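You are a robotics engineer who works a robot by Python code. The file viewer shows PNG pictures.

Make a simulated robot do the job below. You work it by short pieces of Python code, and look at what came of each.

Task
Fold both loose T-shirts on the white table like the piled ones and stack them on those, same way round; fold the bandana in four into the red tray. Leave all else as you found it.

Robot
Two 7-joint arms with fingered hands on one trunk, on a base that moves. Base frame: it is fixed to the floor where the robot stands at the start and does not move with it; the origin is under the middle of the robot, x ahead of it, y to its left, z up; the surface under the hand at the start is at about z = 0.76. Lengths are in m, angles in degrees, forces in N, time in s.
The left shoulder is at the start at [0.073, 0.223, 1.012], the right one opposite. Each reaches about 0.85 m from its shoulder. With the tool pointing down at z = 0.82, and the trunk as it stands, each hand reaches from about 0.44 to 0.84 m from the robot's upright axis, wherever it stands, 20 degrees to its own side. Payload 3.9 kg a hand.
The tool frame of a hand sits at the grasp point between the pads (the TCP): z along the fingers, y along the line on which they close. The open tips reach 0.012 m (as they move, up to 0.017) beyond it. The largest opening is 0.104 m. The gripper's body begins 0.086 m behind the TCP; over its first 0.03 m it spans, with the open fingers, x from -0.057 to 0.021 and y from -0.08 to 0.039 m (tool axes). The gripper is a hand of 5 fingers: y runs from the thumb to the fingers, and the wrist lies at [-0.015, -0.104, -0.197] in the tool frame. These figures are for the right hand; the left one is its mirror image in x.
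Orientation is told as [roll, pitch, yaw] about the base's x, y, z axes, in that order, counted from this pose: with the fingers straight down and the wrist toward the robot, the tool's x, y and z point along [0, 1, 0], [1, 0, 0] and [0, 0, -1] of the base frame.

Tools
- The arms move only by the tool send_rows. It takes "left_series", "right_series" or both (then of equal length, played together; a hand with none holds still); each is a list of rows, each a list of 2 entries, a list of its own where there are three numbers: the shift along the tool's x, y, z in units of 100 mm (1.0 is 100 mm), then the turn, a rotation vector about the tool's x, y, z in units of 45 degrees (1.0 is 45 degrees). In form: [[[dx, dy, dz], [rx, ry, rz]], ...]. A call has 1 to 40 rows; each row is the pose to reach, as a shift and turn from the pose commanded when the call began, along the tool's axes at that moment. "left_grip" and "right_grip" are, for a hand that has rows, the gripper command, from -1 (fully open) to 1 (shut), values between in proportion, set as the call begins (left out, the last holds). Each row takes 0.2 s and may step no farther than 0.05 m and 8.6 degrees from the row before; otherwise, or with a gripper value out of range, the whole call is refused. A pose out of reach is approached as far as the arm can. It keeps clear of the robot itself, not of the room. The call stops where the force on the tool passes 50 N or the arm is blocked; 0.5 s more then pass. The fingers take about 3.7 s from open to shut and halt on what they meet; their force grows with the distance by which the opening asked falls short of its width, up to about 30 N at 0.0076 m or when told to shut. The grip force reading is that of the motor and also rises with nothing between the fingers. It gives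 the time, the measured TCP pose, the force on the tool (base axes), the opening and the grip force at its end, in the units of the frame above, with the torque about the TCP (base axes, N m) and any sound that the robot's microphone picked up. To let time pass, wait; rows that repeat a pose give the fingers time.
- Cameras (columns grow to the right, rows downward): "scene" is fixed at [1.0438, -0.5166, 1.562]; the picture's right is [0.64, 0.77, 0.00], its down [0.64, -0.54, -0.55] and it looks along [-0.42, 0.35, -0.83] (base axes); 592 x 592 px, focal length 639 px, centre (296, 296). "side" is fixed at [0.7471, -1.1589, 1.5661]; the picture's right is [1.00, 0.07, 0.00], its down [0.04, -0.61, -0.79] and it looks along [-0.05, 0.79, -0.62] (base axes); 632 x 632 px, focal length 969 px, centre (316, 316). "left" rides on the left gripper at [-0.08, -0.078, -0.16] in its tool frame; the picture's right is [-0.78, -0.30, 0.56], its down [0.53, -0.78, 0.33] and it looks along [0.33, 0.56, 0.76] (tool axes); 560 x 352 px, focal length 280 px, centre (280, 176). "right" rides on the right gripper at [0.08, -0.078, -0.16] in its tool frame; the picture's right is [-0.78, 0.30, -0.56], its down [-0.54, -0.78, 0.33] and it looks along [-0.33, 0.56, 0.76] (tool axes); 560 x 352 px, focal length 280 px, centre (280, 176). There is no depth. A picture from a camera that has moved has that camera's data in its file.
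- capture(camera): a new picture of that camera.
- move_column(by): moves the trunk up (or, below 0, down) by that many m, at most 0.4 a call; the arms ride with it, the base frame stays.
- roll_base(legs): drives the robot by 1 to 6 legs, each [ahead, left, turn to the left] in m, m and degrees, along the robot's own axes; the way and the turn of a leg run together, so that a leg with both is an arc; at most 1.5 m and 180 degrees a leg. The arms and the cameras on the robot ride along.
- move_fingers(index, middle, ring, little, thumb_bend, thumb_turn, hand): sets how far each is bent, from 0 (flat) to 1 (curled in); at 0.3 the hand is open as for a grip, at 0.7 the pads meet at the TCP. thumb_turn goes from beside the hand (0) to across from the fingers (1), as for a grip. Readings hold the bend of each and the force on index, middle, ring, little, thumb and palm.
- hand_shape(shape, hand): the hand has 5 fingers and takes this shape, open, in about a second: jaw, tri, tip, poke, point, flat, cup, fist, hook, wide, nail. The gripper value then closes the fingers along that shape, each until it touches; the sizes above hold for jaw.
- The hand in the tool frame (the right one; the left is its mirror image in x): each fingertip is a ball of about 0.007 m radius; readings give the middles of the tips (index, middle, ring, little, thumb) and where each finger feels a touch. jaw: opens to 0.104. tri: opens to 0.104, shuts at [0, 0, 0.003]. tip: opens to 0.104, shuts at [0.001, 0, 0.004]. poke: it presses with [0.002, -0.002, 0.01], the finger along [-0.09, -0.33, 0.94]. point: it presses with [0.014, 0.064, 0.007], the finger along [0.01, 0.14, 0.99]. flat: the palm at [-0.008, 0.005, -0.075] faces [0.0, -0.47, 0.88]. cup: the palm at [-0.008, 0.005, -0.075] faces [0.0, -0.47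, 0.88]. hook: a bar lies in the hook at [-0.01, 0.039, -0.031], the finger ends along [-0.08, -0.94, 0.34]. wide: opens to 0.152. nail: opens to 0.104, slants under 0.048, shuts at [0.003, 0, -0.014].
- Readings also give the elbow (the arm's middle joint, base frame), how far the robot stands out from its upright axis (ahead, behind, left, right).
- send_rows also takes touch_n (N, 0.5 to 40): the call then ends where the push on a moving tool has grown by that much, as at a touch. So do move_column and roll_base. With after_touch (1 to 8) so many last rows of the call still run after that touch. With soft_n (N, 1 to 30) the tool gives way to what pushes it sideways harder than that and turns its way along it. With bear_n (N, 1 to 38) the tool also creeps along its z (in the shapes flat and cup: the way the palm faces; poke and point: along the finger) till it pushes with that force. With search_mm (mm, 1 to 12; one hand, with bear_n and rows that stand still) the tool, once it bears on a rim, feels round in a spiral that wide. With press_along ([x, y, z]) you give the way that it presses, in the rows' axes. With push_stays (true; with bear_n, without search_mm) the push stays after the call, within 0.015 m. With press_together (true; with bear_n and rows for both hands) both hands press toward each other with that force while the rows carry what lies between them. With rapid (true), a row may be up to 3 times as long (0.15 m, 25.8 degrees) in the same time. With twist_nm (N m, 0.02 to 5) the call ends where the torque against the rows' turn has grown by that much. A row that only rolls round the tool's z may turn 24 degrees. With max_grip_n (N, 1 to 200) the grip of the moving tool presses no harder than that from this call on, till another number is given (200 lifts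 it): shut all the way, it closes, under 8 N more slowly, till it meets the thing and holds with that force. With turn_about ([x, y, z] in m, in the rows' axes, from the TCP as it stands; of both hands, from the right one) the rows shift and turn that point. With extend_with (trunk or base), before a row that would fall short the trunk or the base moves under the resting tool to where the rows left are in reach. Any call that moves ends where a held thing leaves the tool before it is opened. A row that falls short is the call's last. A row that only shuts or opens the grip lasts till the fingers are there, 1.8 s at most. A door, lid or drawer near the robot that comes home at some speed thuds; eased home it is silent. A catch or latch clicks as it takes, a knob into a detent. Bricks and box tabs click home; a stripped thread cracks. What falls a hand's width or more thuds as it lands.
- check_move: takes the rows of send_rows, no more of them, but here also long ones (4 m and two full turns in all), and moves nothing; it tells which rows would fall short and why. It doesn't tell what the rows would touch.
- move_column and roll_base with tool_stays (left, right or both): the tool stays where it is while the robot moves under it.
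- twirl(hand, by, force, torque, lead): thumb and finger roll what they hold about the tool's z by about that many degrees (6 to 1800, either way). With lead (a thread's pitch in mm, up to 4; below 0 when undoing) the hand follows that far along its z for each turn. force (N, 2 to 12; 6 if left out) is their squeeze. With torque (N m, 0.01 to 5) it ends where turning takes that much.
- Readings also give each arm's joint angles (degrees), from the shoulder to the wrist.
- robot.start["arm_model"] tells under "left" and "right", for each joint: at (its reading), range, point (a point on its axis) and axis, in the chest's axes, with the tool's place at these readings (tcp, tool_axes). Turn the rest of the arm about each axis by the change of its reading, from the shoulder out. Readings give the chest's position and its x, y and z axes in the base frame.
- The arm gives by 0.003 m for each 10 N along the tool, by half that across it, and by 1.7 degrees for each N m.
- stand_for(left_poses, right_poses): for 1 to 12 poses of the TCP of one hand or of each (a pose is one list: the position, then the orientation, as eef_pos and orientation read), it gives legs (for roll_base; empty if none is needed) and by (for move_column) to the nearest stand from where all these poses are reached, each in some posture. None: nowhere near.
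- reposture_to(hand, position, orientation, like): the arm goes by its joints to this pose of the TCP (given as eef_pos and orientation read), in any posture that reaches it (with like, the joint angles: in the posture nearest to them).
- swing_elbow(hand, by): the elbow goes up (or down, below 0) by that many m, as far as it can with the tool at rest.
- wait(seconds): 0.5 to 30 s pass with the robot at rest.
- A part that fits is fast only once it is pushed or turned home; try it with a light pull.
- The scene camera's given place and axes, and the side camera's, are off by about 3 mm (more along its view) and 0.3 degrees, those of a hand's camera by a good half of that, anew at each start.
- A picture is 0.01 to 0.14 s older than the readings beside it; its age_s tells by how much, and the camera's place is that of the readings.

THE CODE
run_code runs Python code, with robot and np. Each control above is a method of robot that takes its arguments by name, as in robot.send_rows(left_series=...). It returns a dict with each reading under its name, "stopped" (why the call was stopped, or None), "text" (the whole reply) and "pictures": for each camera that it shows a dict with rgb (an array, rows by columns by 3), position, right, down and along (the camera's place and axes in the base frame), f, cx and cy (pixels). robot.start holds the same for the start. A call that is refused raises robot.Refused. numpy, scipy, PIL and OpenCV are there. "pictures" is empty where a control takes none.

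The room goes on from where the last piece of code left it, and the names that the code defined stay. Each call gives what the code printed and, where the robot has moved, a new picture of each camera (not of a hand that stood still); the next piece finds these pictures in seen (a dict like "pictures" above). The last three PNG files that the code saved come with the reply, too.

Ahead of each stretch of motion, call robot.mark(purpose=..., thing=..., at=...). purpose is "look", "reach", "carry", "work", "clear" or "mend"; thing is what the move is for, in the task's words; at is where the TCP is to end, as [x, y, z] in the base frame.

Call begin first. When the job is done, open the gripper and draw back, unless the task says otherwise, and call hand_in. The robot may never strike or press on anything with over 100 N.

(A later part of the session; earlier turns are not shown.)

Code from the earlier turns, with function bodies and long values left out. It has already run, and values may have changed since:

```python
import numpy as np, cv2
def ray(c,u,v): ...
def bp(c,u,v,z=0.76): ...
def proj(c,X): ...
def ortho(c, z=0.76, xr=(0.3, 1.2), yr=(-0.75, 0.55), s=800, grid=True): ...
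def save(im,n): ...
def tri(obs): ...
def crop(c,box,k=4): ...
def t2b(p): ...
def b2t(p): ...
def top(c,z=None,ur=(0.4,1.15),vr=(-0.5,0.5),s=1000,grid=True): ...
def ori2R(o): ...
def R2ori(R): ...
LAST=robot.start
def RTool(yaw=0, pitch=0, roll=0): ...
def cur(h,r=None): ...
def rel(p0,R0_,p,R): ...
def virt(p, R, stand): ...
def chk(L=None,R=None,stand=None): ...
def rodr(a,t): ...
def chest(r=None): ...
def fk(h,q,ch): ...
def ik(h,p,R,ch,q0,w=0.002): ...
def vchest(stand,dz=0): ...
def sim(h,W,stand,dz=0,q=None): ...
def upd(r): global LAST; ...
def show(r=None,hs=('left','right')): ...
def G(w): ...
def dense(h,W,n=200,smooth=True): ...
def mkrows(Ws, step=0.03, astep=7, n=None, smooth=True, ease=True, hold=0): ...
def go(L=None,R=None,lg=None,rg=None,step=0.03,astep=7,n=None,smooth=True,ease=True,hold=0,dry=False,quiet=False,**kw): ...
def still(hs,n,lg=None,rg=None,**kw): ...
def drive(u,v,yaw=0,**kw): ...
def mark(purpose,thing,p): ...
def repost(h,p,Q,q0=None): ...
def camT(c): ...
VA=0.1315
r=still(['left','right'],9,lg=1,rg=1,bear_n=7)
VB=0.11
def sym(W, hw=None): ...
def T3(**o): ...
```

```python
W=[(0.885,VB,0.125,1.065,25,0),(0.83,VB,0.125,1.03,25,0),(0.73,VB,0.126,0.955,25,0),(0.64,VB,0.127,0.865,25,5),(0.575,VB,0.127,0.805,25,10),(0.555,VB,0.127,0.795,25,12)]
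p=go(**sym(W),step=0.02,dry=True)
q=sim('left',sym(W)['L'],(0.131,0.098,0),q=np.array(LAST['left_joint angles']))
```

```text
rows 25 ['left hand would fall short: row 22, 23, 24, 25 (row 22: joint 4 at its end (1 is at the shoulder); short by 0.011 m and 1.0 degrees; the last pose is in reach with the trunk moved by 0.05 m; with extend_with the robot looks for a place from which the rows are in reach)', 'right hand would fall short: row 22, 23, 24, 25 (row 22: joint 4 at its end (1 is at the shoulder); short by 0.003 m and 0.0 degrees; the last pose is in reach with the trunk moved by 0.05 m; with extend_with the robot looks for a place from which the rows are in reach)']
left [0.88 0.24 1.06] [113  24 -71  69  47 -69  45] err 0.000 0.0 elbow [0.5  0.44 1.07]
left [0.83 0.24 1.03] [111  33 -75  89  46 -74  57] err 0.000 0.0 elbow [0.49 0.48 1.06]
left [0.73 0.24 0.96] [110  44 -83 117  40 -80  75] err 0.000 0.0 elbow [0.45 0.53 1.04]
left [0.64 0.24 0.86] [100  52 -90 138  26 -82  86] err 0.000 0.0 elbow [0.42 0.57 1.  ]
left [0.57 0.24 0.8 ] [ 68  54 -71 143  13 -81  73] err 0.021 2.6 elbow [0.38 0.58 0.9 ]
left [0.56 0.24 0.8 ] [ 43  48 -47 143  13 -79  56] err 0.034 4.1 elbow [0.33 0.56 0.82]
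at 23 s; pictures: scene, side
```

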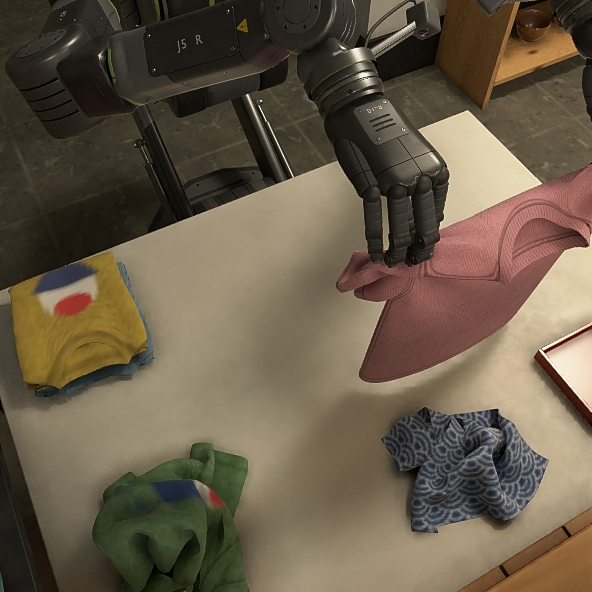

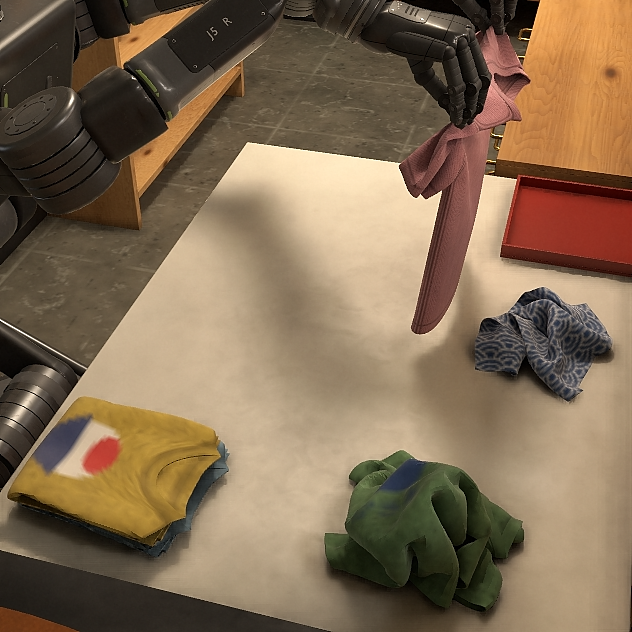

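```python
r=upd(robot.move_column(by=0.07,tool_stays='both'));show();print(r['chest position'],r['chest axes'])
go(**sym(W),step=0.02)
```

```text
t 25.1 stopped None base [0.131 0.098] 0.1 chest z 1.0946
  left [0.8647 0.2348 1.0953] ori [  0.3 -24.9  -0.2] F [-0.2 -0.  -0.3] w 0.0 gf 29.9 ff [0.1, 0.0, 0.1, 0.0, 0.0, 0.0] q [104  25 -75  72  45 -66  49]
  right [ 0.8657 -0.016   1.0964] ori [  0.  -24.9  -0. ] F [1.1 1.2 0. ] w 0.0 gf 30.1 ff [0.0, 0.0, 0.0, 0.0, 0.1, 0.1] q [108  24 -83  70  49 -63  54]
[0.1546, 0.0684, 1.0946] [[0.9712, -0.2058, -0.1204], [0.2073, 0.9783, -0.0001], [0.1178, -0.0249, 0.9927]]
t 30.6 stopped None base [0.131 0.098] 0.1 chest z 1.0957
  left [0.5545 0.2362 0.7961] ori [ -0.3 -25.  -12.1] F [ 0.3 -0.6  0. ] w 0.0 gf 29.9 ff [0.1, 0.0, 0.0, 0.1, 0.1, 0.1] q [ 62  56 -93 137  -9 -70  88]
  right [ 0.5544 -0.0162  0.7962] ori [  0.2 -24.9  12. ] F [0.8 1.2 0.2] w 0.0 gf 30.2 ff [0.1, 0.1, 0.0, 0.1, 0.0, 0.1] q [  73   51 -105  137   -8  -76   94]
  > left joints allow a turn about the tool's z of: [70.0, -50.0]
  > right joints allow a turn about the tool's z of: [40.0, -80.0]
at 31 s; pictures: scene, right, left, side
```

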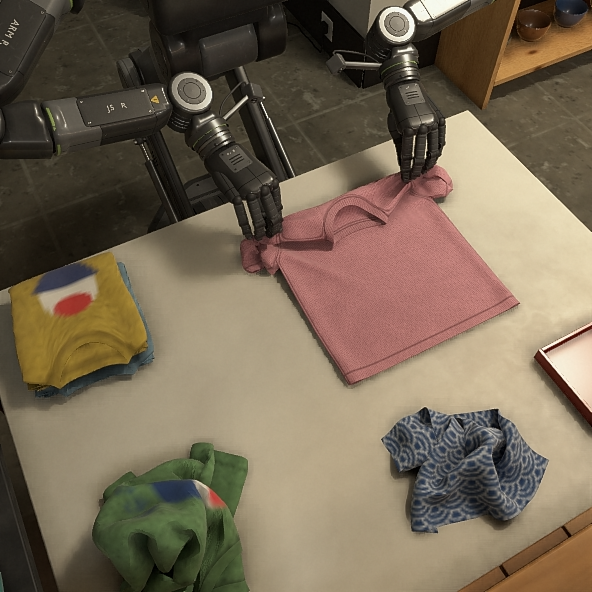

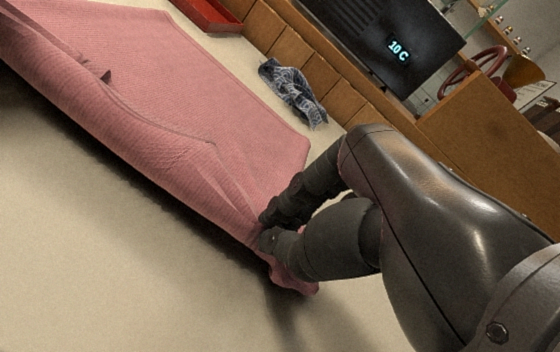

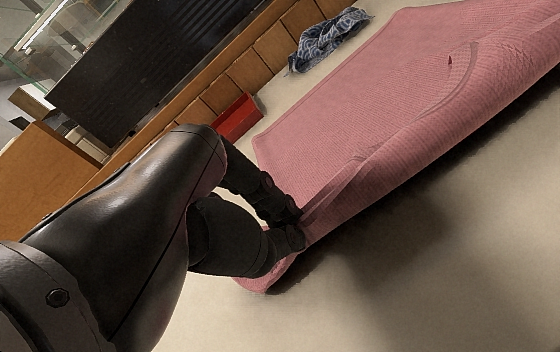

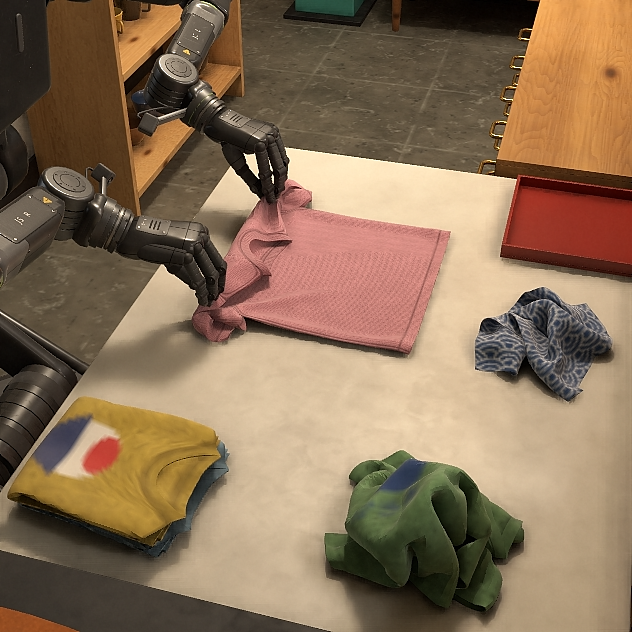

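```python
mark('clear','pink T-shirt',(0.52,VB-0.15,0.88))
go(**sym([(0.525,VB,0.129,0.79,18,12)]),n=9,lg=G(0.05),rg=G(0.05),quiet=True)
go(**sym([(0.495,VB,0.135,0.795,8,15),(0.52,VB,0.17,0.88,0,25)]),step=0.02)
```

```text
rows 8 ['left hand would fall short: row 2, 3, 4 (row 2: joint 4 at its end (1 is at the shoulder); short by 0.007 m and 2.0 degrees; another posture of the arm reaches the last pose; with extend_with the robot looks for a place from which the rows are in reach)']
Traceback (most recent call last):
  File "code16", line 4, in <module>
    go(**sym([(0.495,VB,0.135,0.795,8,15),(0.52,VB,0.17,0.88,0,25)]),step=0.02)
    ~~^^^^^^^^^^^^^^^^^^^^^^^^^^^^^^^^^^^^^^^^^^^^^^^^^^^^^^^^^^^^^^^^^^^^^^^^^
  File "code8", line 52, in go
    if not kw.pop('force',False): raise RuntimeError('not sent')
                                  ^^^^^^^^^^^^^^^^^^^^^^^^^^^^^^
RuntimeError: not sent
at 33 s; pictures: scene, right, left, side
```

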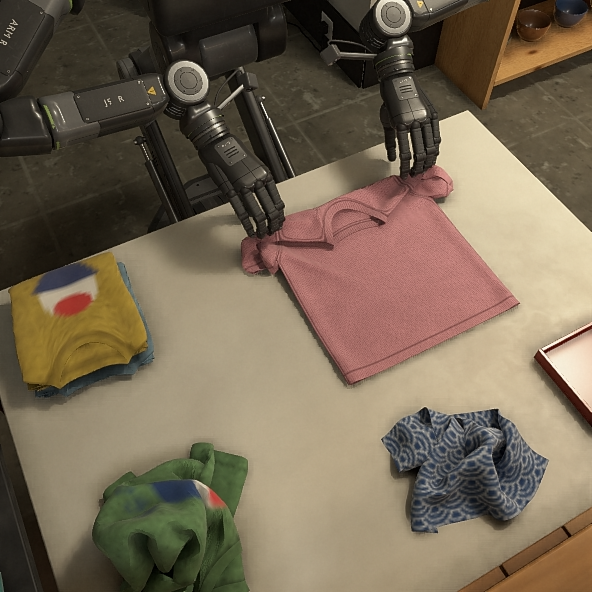

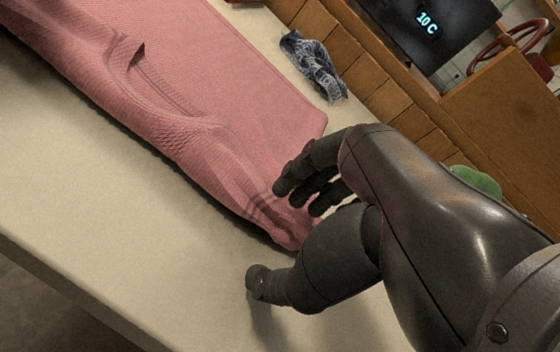

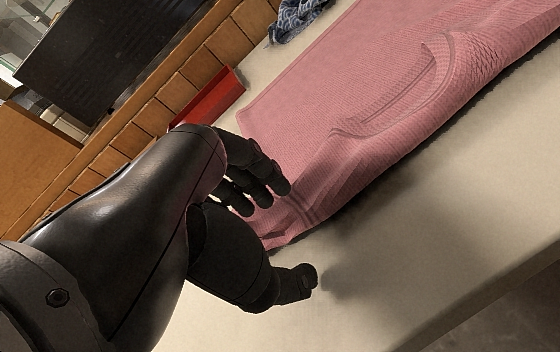

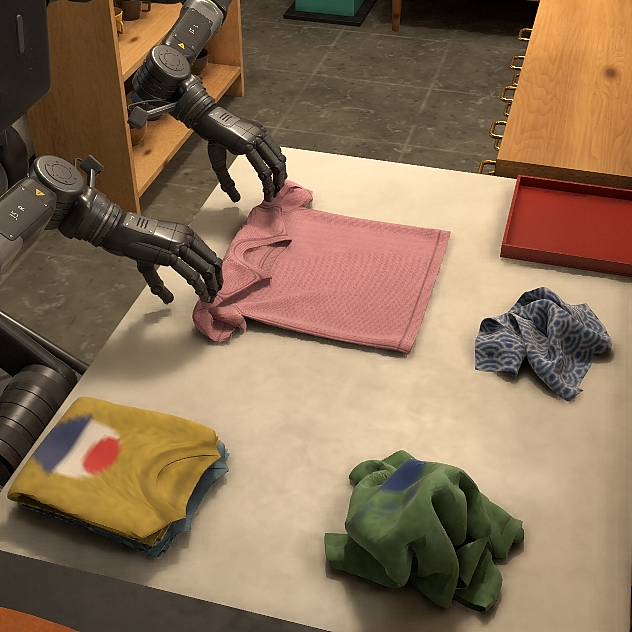

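```python
show()
save(np.hstack([crop(seen['scene'],(230,150,470,300),4),crop(seen['side'],(180,170,330,320),4)]),'z.png')
save(np.hstack([crop(seen['scene'],(230,200,330,290),7),crop(seen['side'],(180,270,280,360),7)]),'z2.png')
save(np.vstack([top(seen[k],0.78,(0.44,0.72),(-0.12,0.34),2500) for k in ('scene','side')]),'cmp.png')
```

```text
t 32.8 stopped None base [0.131 0.098] 0.1 chest z 1.0943
  left [0.526  0.239  0.7899] ori [  0.2 -18.3 -11.7] F [ 0.1 -0.2  0. ] w 0.0504 gf 0.2 ff [0.1, 0.1, 0.1, 0.1, 0.0, 0.1] q [ 64  56 -94 141  -1 -75  86]
  right [ 0.5247 -0.0191  0.7895] ori [  0.1 -18.2  12.1] F [0.7 0.5 0. ] w 0.0502 gf 0.0 ff [0.1, 0.1, 0.1, 0.1, 0.0, 0.0] q [  73   51 -104  141   -1  -79   92]
  > left joints allow a turn about the tool's z of: [70.0, -40.0]
  > right joints allow a turn about the tool's z of: [40.0, -70.0]
at 33 s; pictures: z.png, z2.png, cmp.png
```

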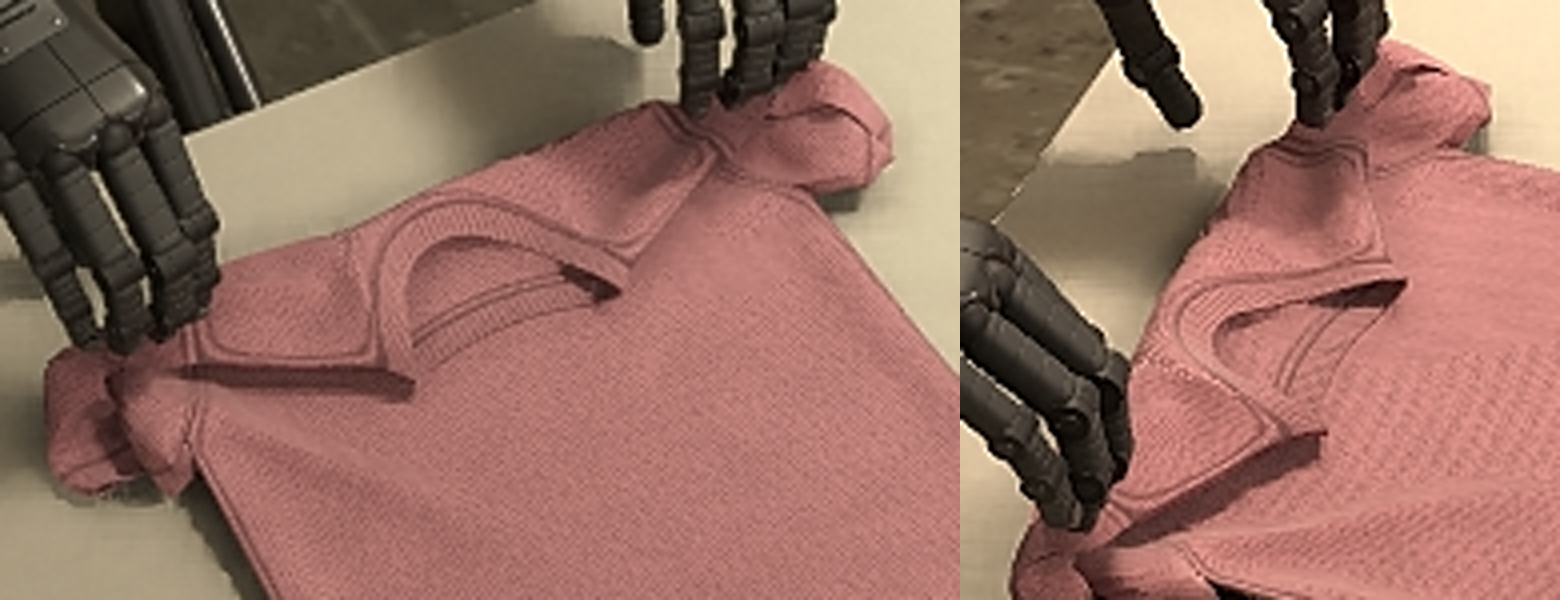

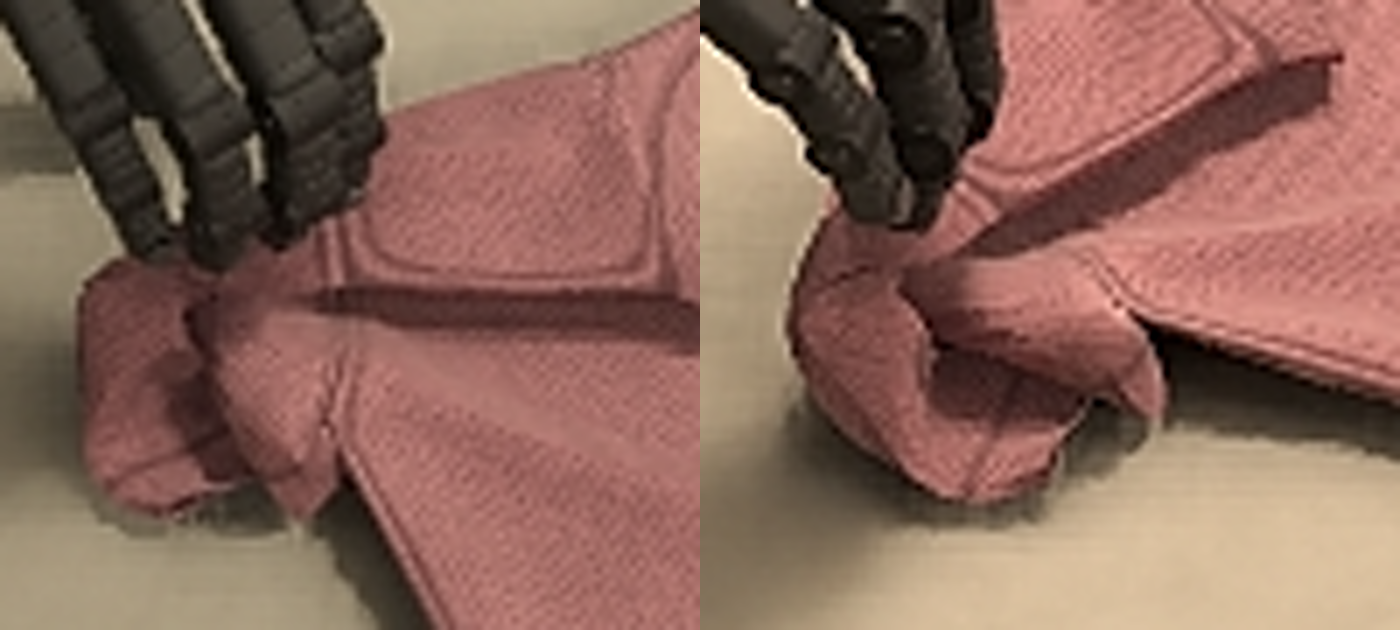

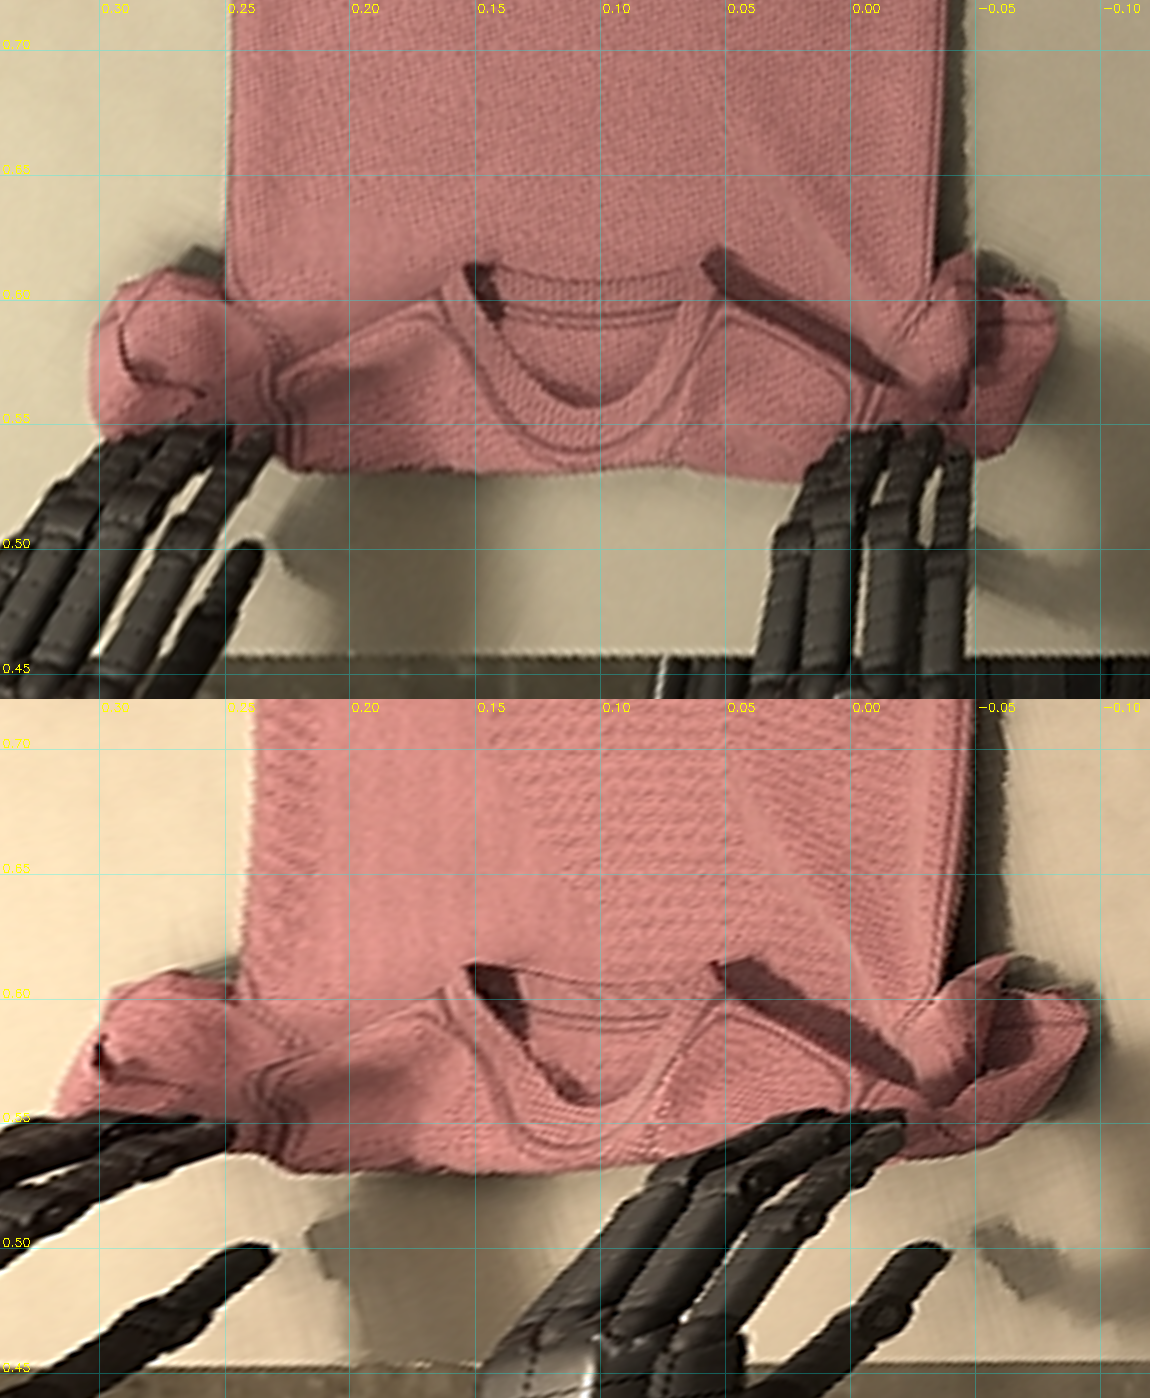

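```python
def tipat(h,tip,Q,w,which='mid'):
    sx=1 if h=='left' else -1
    off={'mid':[sx*0.011,w/2+0.007,0.004],'im':[sx*0.0025,w/2+0.007,0.004],'thumb':[0,-w/2-0.007,0.0035]}[which]
    return (np.array(tip,float)-b2t(Q.apply(off)),Q)
def symtip(W,w,which='mid'):
    # (u,vc,half,z,pitch,inward yaw,outward roll)
    return dict(L=[tipat('left',(u,vc+a,z),RTool(-yw,p,-ro),w,which) for u,vc,a,z,p,yw,ro in W],R=[tipat('right',(u,vc-a,z),RTool(yw,p,ro),w,which) for u,vc,a,z,p,yw,ro in W])
print(bp(camT(seen['scene']),519.5,304,0.766),bp(camT(seen['scene']),350,382,0.766))
VB=0.105
W=[(0.575,VB,0.115,0.825,0,14,5),(0.622,VB,0.088,0.81,-20,15,10),(0.622,VB,0.087,0.777,-22,15,10),(0.55,VB,0.087,0.781,-24,15,10),(0.50,VB,0.087,0.781,-25,15,10),(0.468,VB,0.087,0.775,-25,15,10)]
kw=symtip(W,0.07)
go(**kw,step=0.015,dry=True)
for p_,Q in kw['L']: print(np.round(p_,3),np.round(p_+b2t(Q.apply([-0.08,-0.078,-0.16])),3),np.round(p_+b2t(Q.apply([0,-0.042,0.003])),3))
```

```text
[0.82927795 0.25454474 0.766     ] [ 0.82154043 -0.03238213  0.766     ]
rows 21 ['every row is in reach']
[0.532 0.22  0.83 ] [0.44  0.175 0.996] [0.491 0.23  0.827]
[0.583 0.193 0.83 ] [0.556 0.147 1.018] [0.544 0.203 0.841]
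[0.584 0.192 0.798] [0.563 0.145 0.986] [0.545 0.202 0.811]
[0.513 0.192 0.803] [0.498 0.143 0.992] [0.474 0.201 0.818]
[0.463 0.191 0.804] [0.452 0.142 0.992] [0.425 0.201 0.819]
[0.431 0.191 0.798] [0.42  0.142 0.986] [0.393 0.201 0.813]
at 33 s; pictures: scene, side
```

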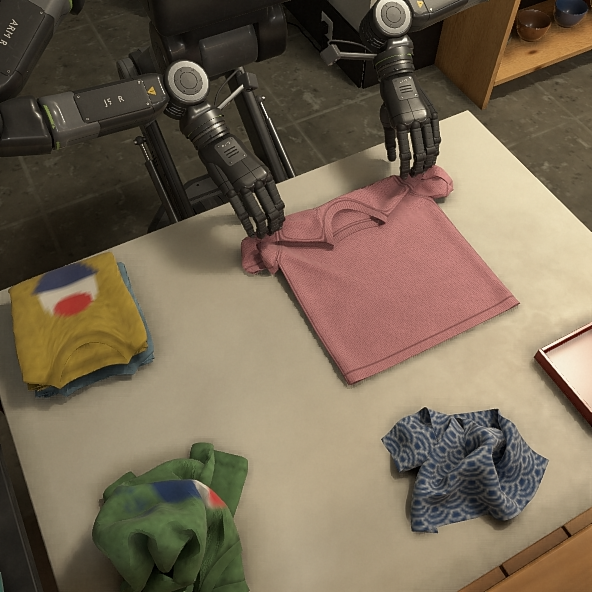

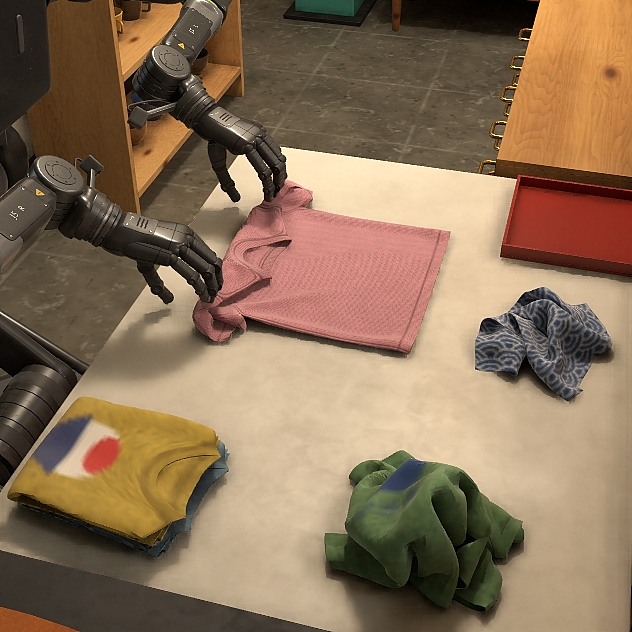

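```python
mark('mend','unroll the pink T-shirt collar',(0.49,VB-0.087,0.80))
go(**symtip(W[:3]+[(0.53,VB,0.087,0.781,-24,15,10)],0.07),step=0.015,lg=G(0.07),rg=G(0.07))
```

```text
t 36.7 stopped None base [0.131 0.098] 0.1 chest z 1.0952
  left [0.4921 0.1916 0.8037] ori [-10.1  24.2 -15.3] F [ 0.1 -0.2  0.5] w 0.069 gf 0.0 ff [0.0, 0.0, 0.1, 0.1, 0.1, 0.0] q [ 81  44 -87 124  68 -77  70]
  right [0.4933 0.0189 0.8038] ori [ 9.9 23.8 14.8] F [ 0.1  0.1 -0.6] w 0.0698 gf 0.2 ff [0.1, 0.1, 0.1, 0.0, 0.0, 0.0] q [ 89  42 -96 124  70 -72  75]
  > left joints allow a turn about the tool's z of: [220.0, -140.0]
  > right joints allow a turn about the tool's z of: [140.0, -220.0]
at 37 s; pictures: scene, right, left, side
```

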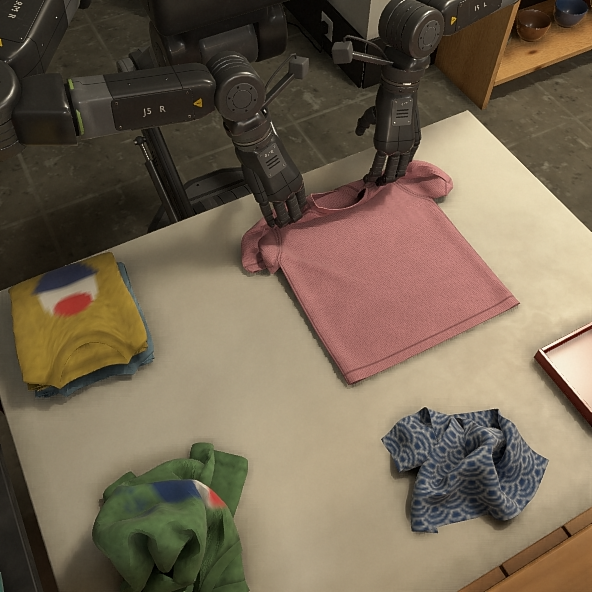

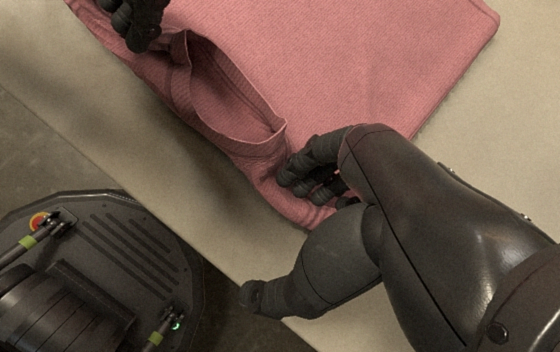

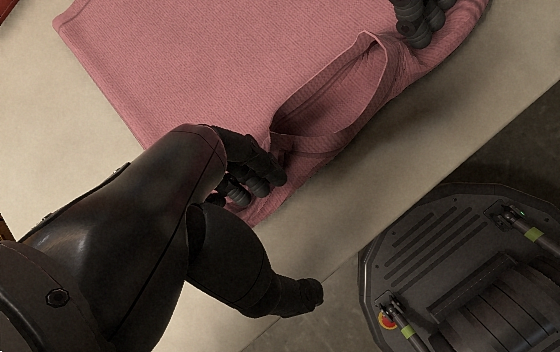

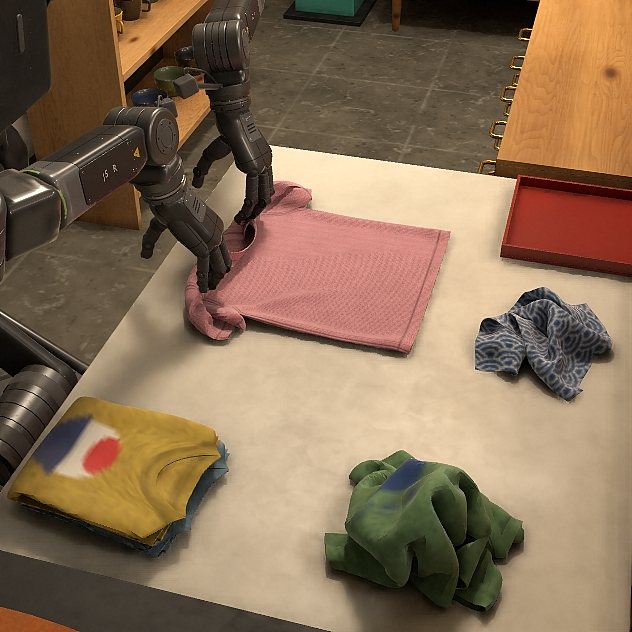

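```python
go(**symtip([(0.49,VB,0.083,0.780,-25,15,12),(0.448,VB,0.080,0.777,-27,15,13),(0.44,VB,0.095,0.80,-27,15,12),(0.50,VB,0.17,0.87,-15,20,5)],0.07),step=0.015)
save(np.vstack([top(seen[k],0.772,(0.40,0.68),(-0.14,0.36),2400) for k in ('scene','side')]),'cmp.png')
```

```text
t 41.2 stopped None base [0.131 0.098] 0.1 chest z 1.095
  left [0.4588 0.2781 0.8852] ori [ -4.9  15.  -20. ] F [-0.3 -0.2  0.2] w 0.069 gf 0.0 ff [0.0, 0.0, 0.1, 0.0, 0.1, 0.1] q [ 89  65 -79 141  75 -79  58]
  right [ 0.4594 -0.0688  0.8868] ori [ 5.  15.3 19.8] F [-0.1  0.2 -0.2] w 0.0698 gf 0.1 ff [0.1, 0.1, 0.1, 0.0, 0.0, 0.0] q [ 98  63 -88 141  76 -76  62]
  > left joints allow a turn about the tool's z of: [230.0, -140.0]
  > right joints allow a turn about the tool's z of: [140.0, -230.0]
at 41 s; pictures: scene, right, left, side, cmp.png
```

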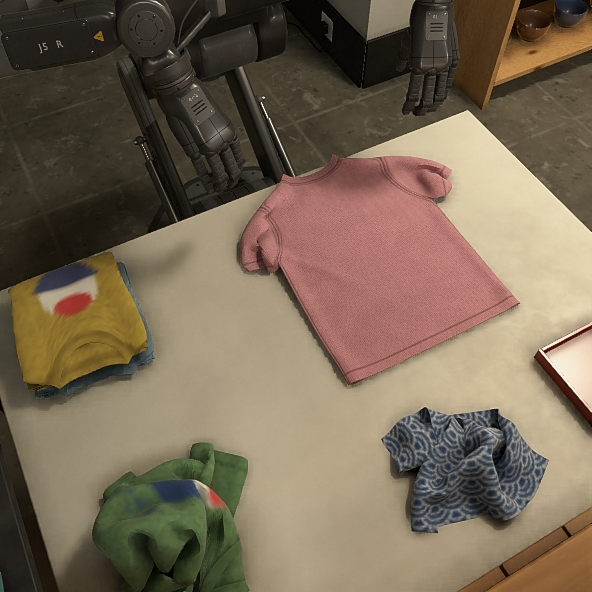

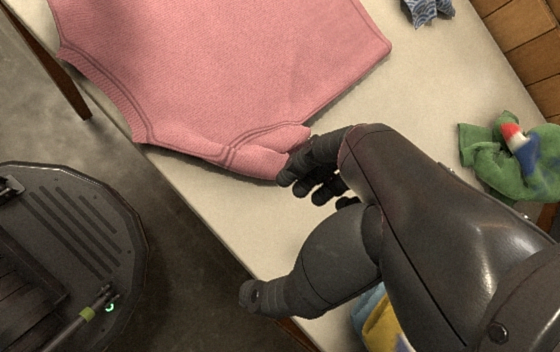

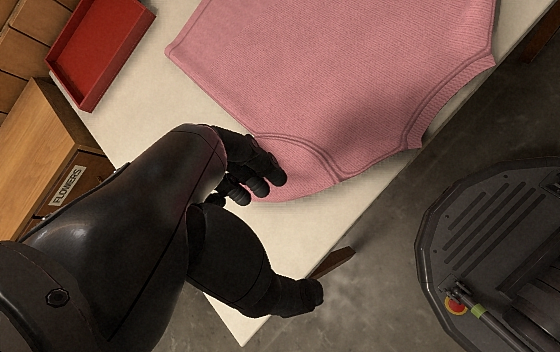

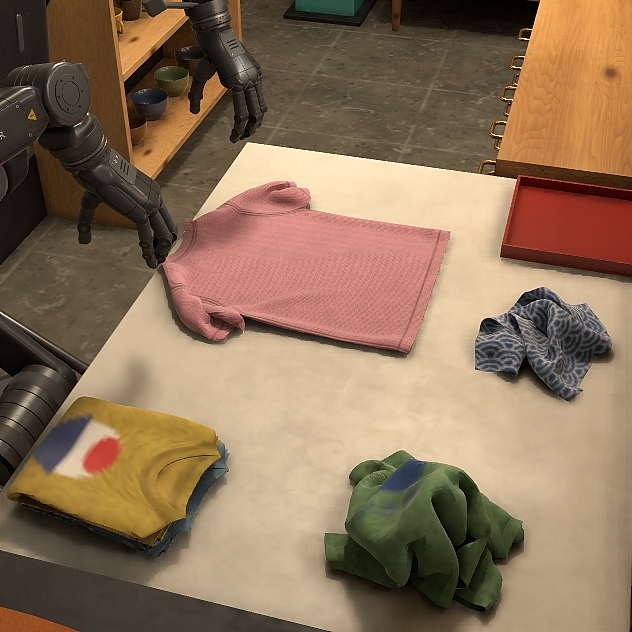

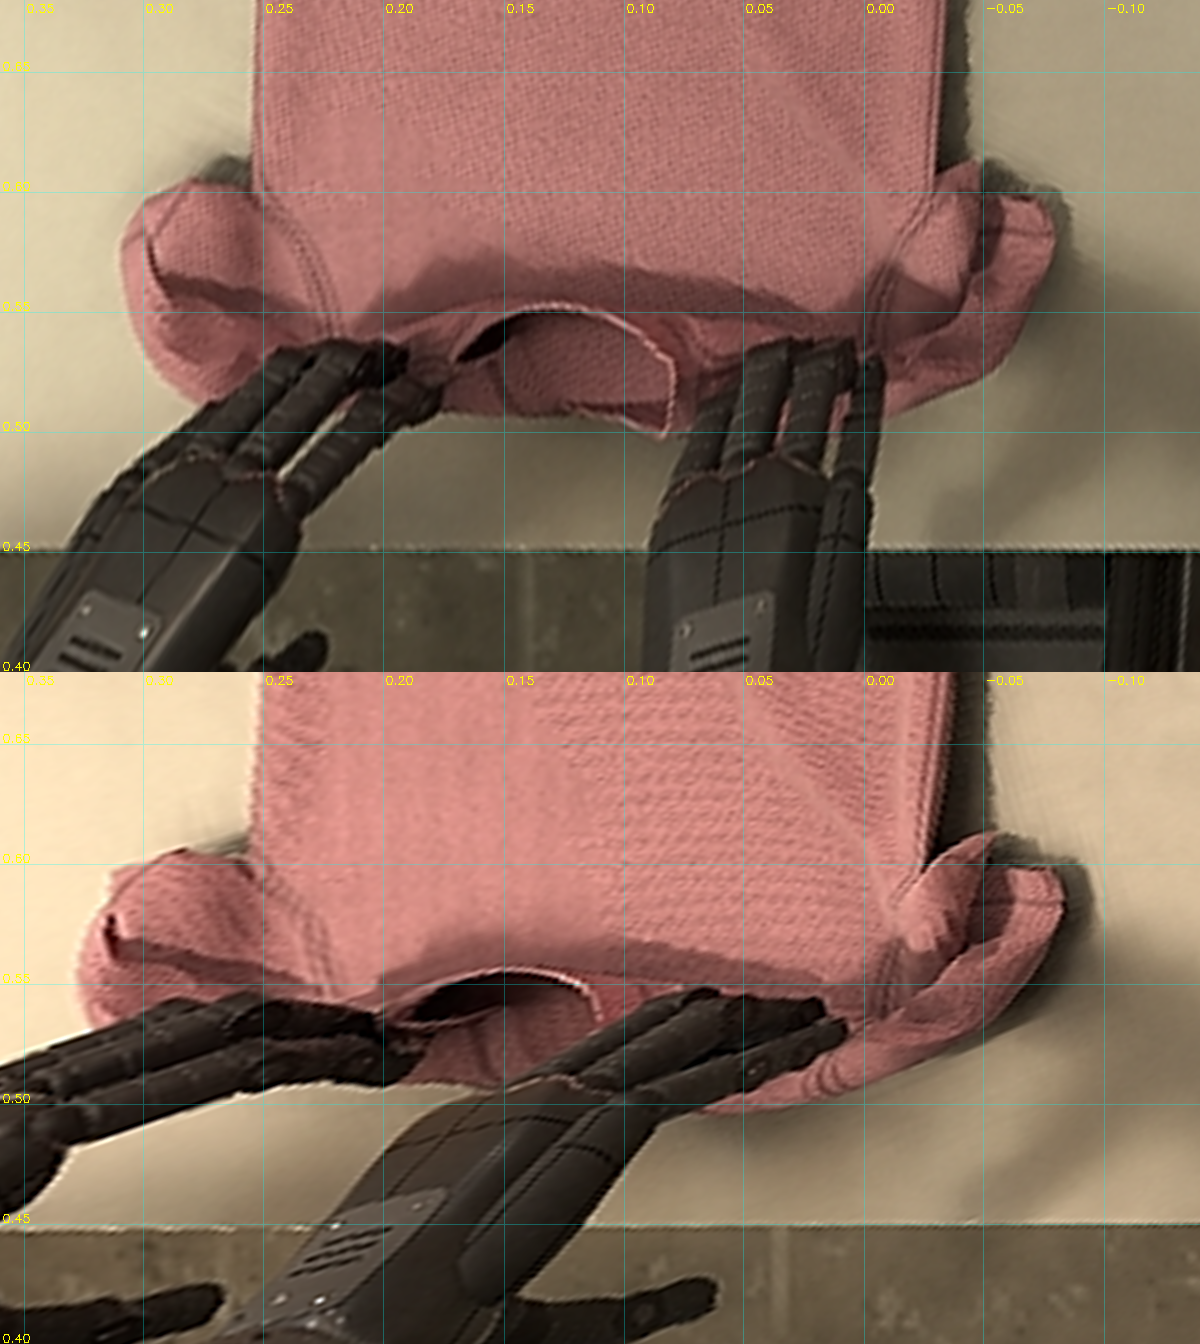

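```python
save(np.vstack([top(seen[k],0.772,(0.40,0.68),(-0.14,0.36),2400) for k in ('scene','side')]),'cmp.png')
save(np.vstack([np.hstack([crop(seen['scene'],(225,190,325,280),7),crop(seen['side'],(160,270,260,360),7)]),np.hstack([crop(seen['scene'],(370,135,470,225),7),crop(seen['side'],(220,155,320,245),7)])]),'z2.png')
```

```text
at 41 s; pictures: cmp.png, z2.png
```

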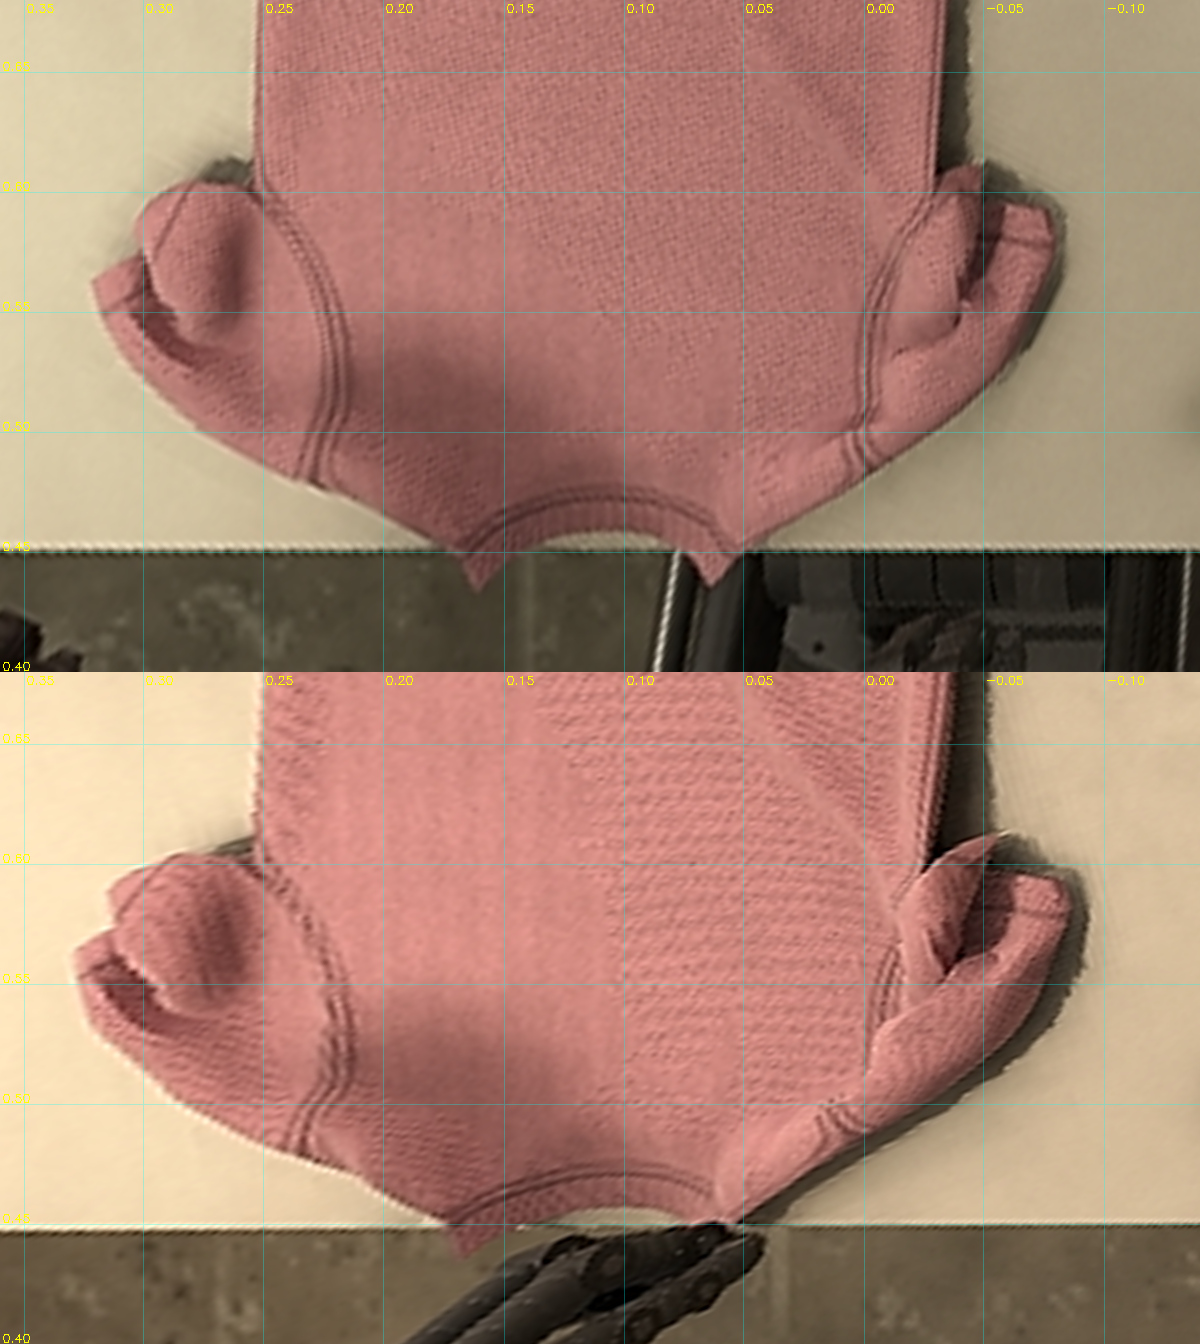

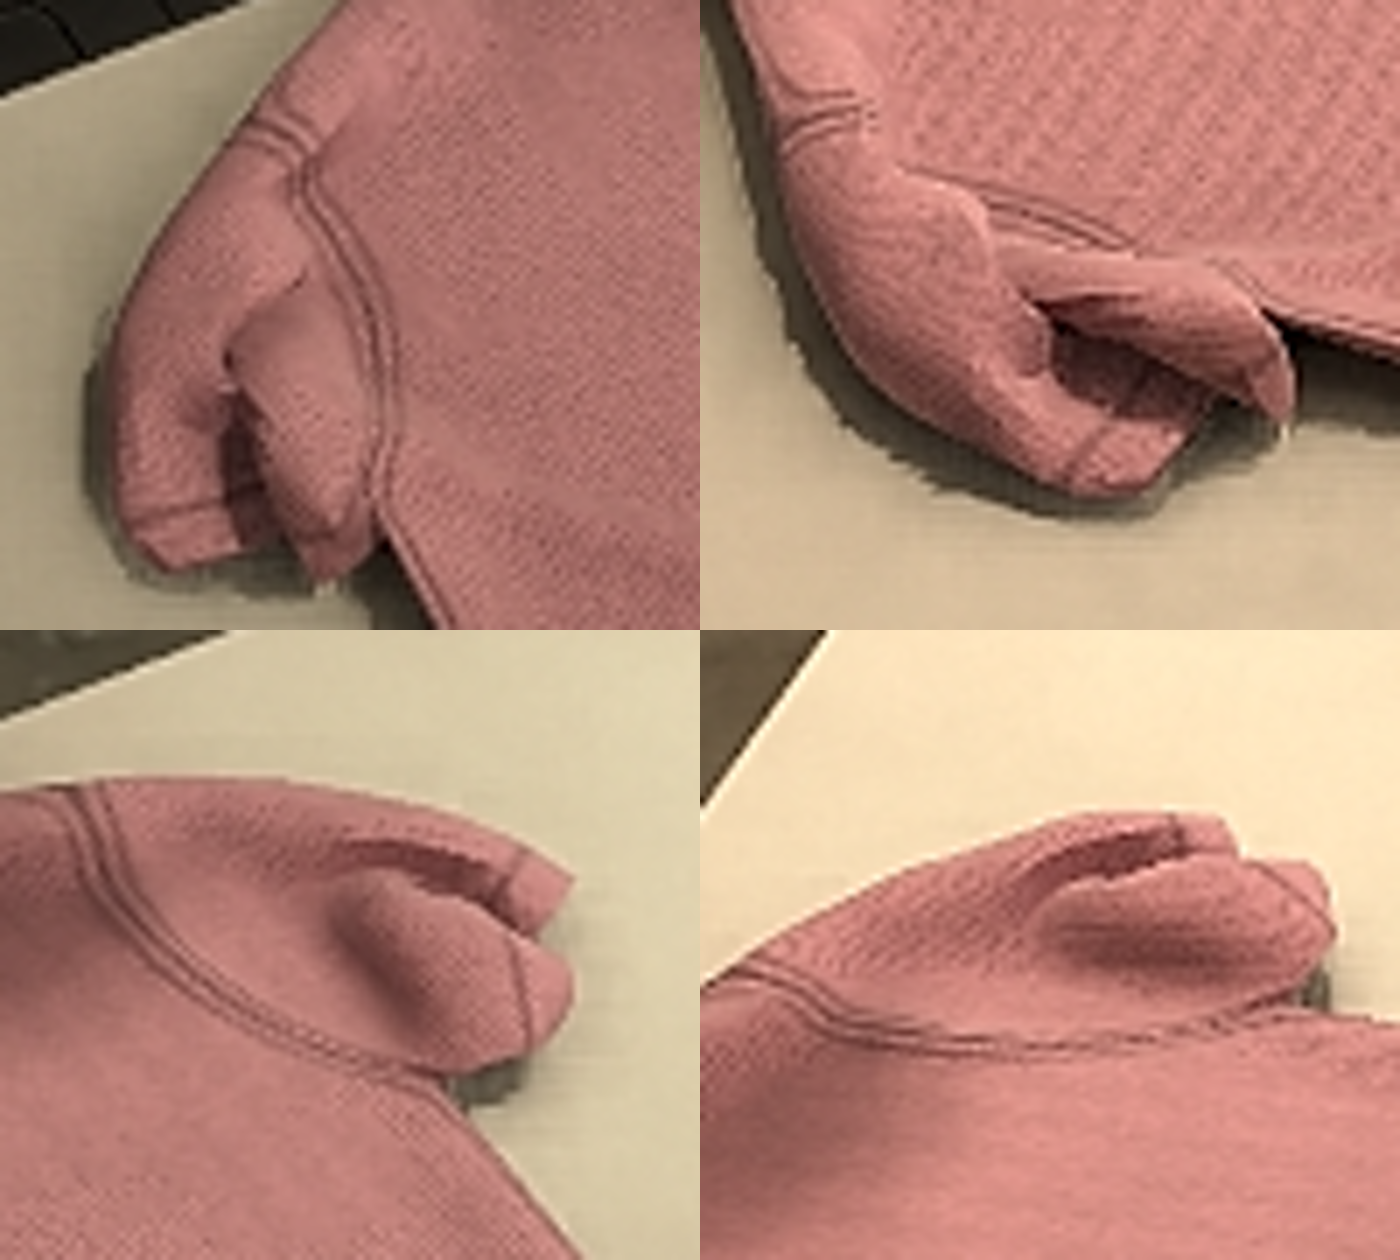

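```python
QL=RTool(-20,-15,0);QR=RTool(20,-15,0)
mark('mend','smooth the pink T-shirt sleeves',(0.49,-0.125,0.785))
go(L=[tipat('left',(0.543,0.303,0.81),QL,0.07,'im'),tipat('left',(0.546,0.304,0.773),QL,0.07,'im')],R=[tipat('right',(0.57,-0.064,0.81),QR,0.07,'im'),tipat('right',(0.576,-0.064,0.773),QR,0.07,'im')],step=0.02,quiet=True)
still(['left','right'],3,bear_n=3,press_along=QR.inv().apply([0,0,-1]).tolist())
zl=b2t(cur('left')[0])[2];zr=b2t(cur('right')[0])[2]
def atz(w,z): p=w[0].copy();p[2]=z;return (p,w[1])
go(L=[atz(tipat('left',(0.528,0.334,0),QL,0.07,'im'),zl)],R=[atz(tipat('right',(0.529,-0.116,0),QR,0.07,'im'),zr)],step=0.012,bear_n=3,press_along=QR.inv().apply([0,0,-1]).tolist())
```

```text
t 44.7 stopped None base [0.131 0.098] 0.1 chest z 1.0946
  left [0.5086 0.3153 0.7841] ori [ -0.3  14.8 -20. ] F [-0.   0.1  0.9] w 0.069 gf 0.1 ff [0.0, 0.1, 0.1, 0.1, 0.0, 0.0] q [ 78  65 -87 129  58 -68  49]
  right [ 0.5381 -0.0748  0.784 ] ori [ 0.  15.1 19.9] F [ 0.1 -0.3  1.3] w 0.0698 gf 0.0 ff [0.1, 0.0, 0.1, 0.0, 0.0, 0.0] q [ 88  55 -97 123  59 -67  55]
  > left joints allow a turn about the tool's z of: [210.0, -120.0]
  > right joints allow a turn about the tool's z of: [120.0, -210.0]
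t 46.9 stopped None base [0.131 0.098] 0.1 chest z 1.0946
  left [0.4896 0.3448 0.7841] ori [  0.1  14.7 -20. ] F [ 0.8 -1.3  3.2] w 0.0709 gf 0.0 ff [0.1, 0.0, 0.0, 0.0, 0.0, 0.0] q [ 76  72 -87 132  58 -66  46]
  right [ 0.4914 -0.1266  0.7839] ori [ 0.1 14.4 20.5] F [0.6 1.5 3.7] w 0.0715 gf 0.0 ff [0.0, 0.0, 0.0, 0.0, 0.0, 0.0] q [ 86  69 -98 133  57 -64  51]
  > left joints allow a turn about the tool's z of: [210.0, -120.0]
  > right joints allow a turn about the tool's z of: [110.0, -220.0]
at 47 s; pictures: scene, right, left, side
```

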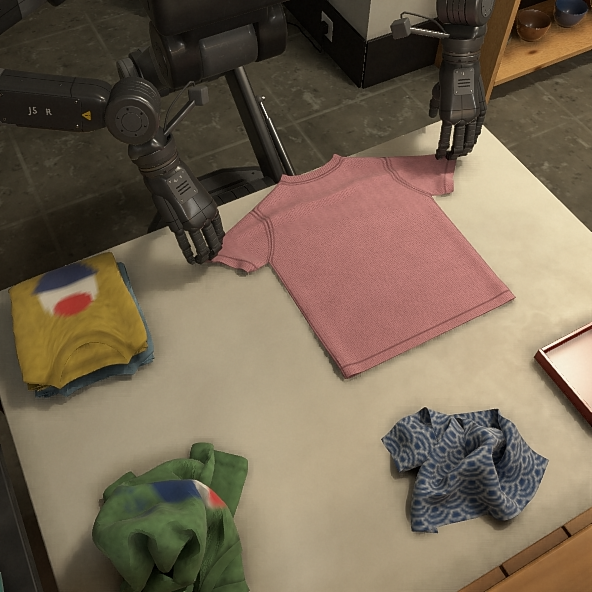

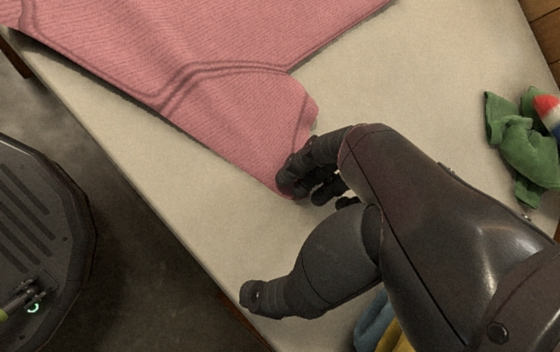

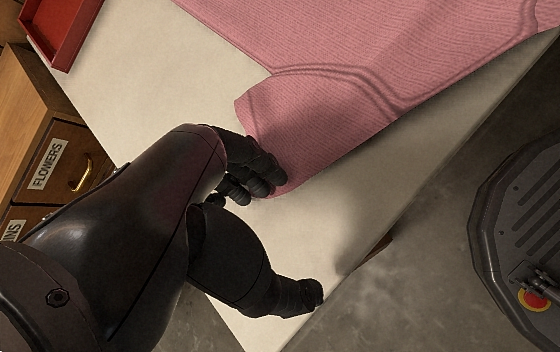

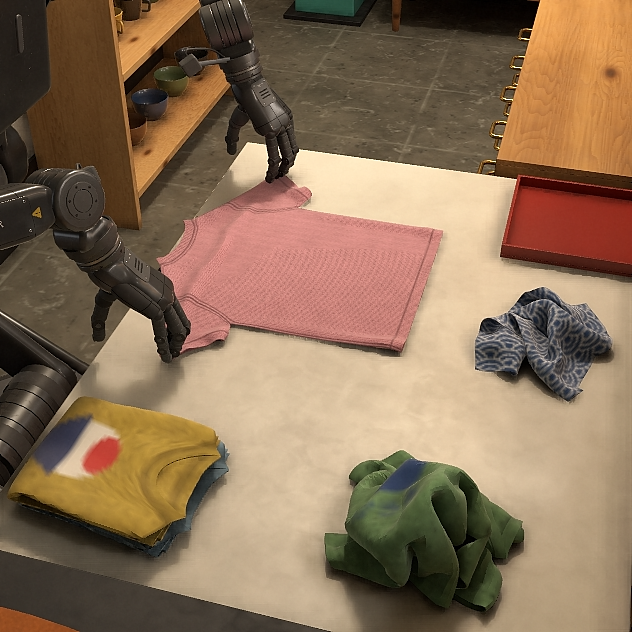

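```python
def tops(z=0.767,ur=(0.40,0.88),vr=(-0.2,0.4),s=1500,cams=('scene','side'),n='cmp.png',src=None):
    src=seen if src is None else src
    save(np.hstack([top(src[k],z,ur,vr,s) for k in cams]),n)
tops()
```

```text
at 47 s; pictures: cmp.png
```

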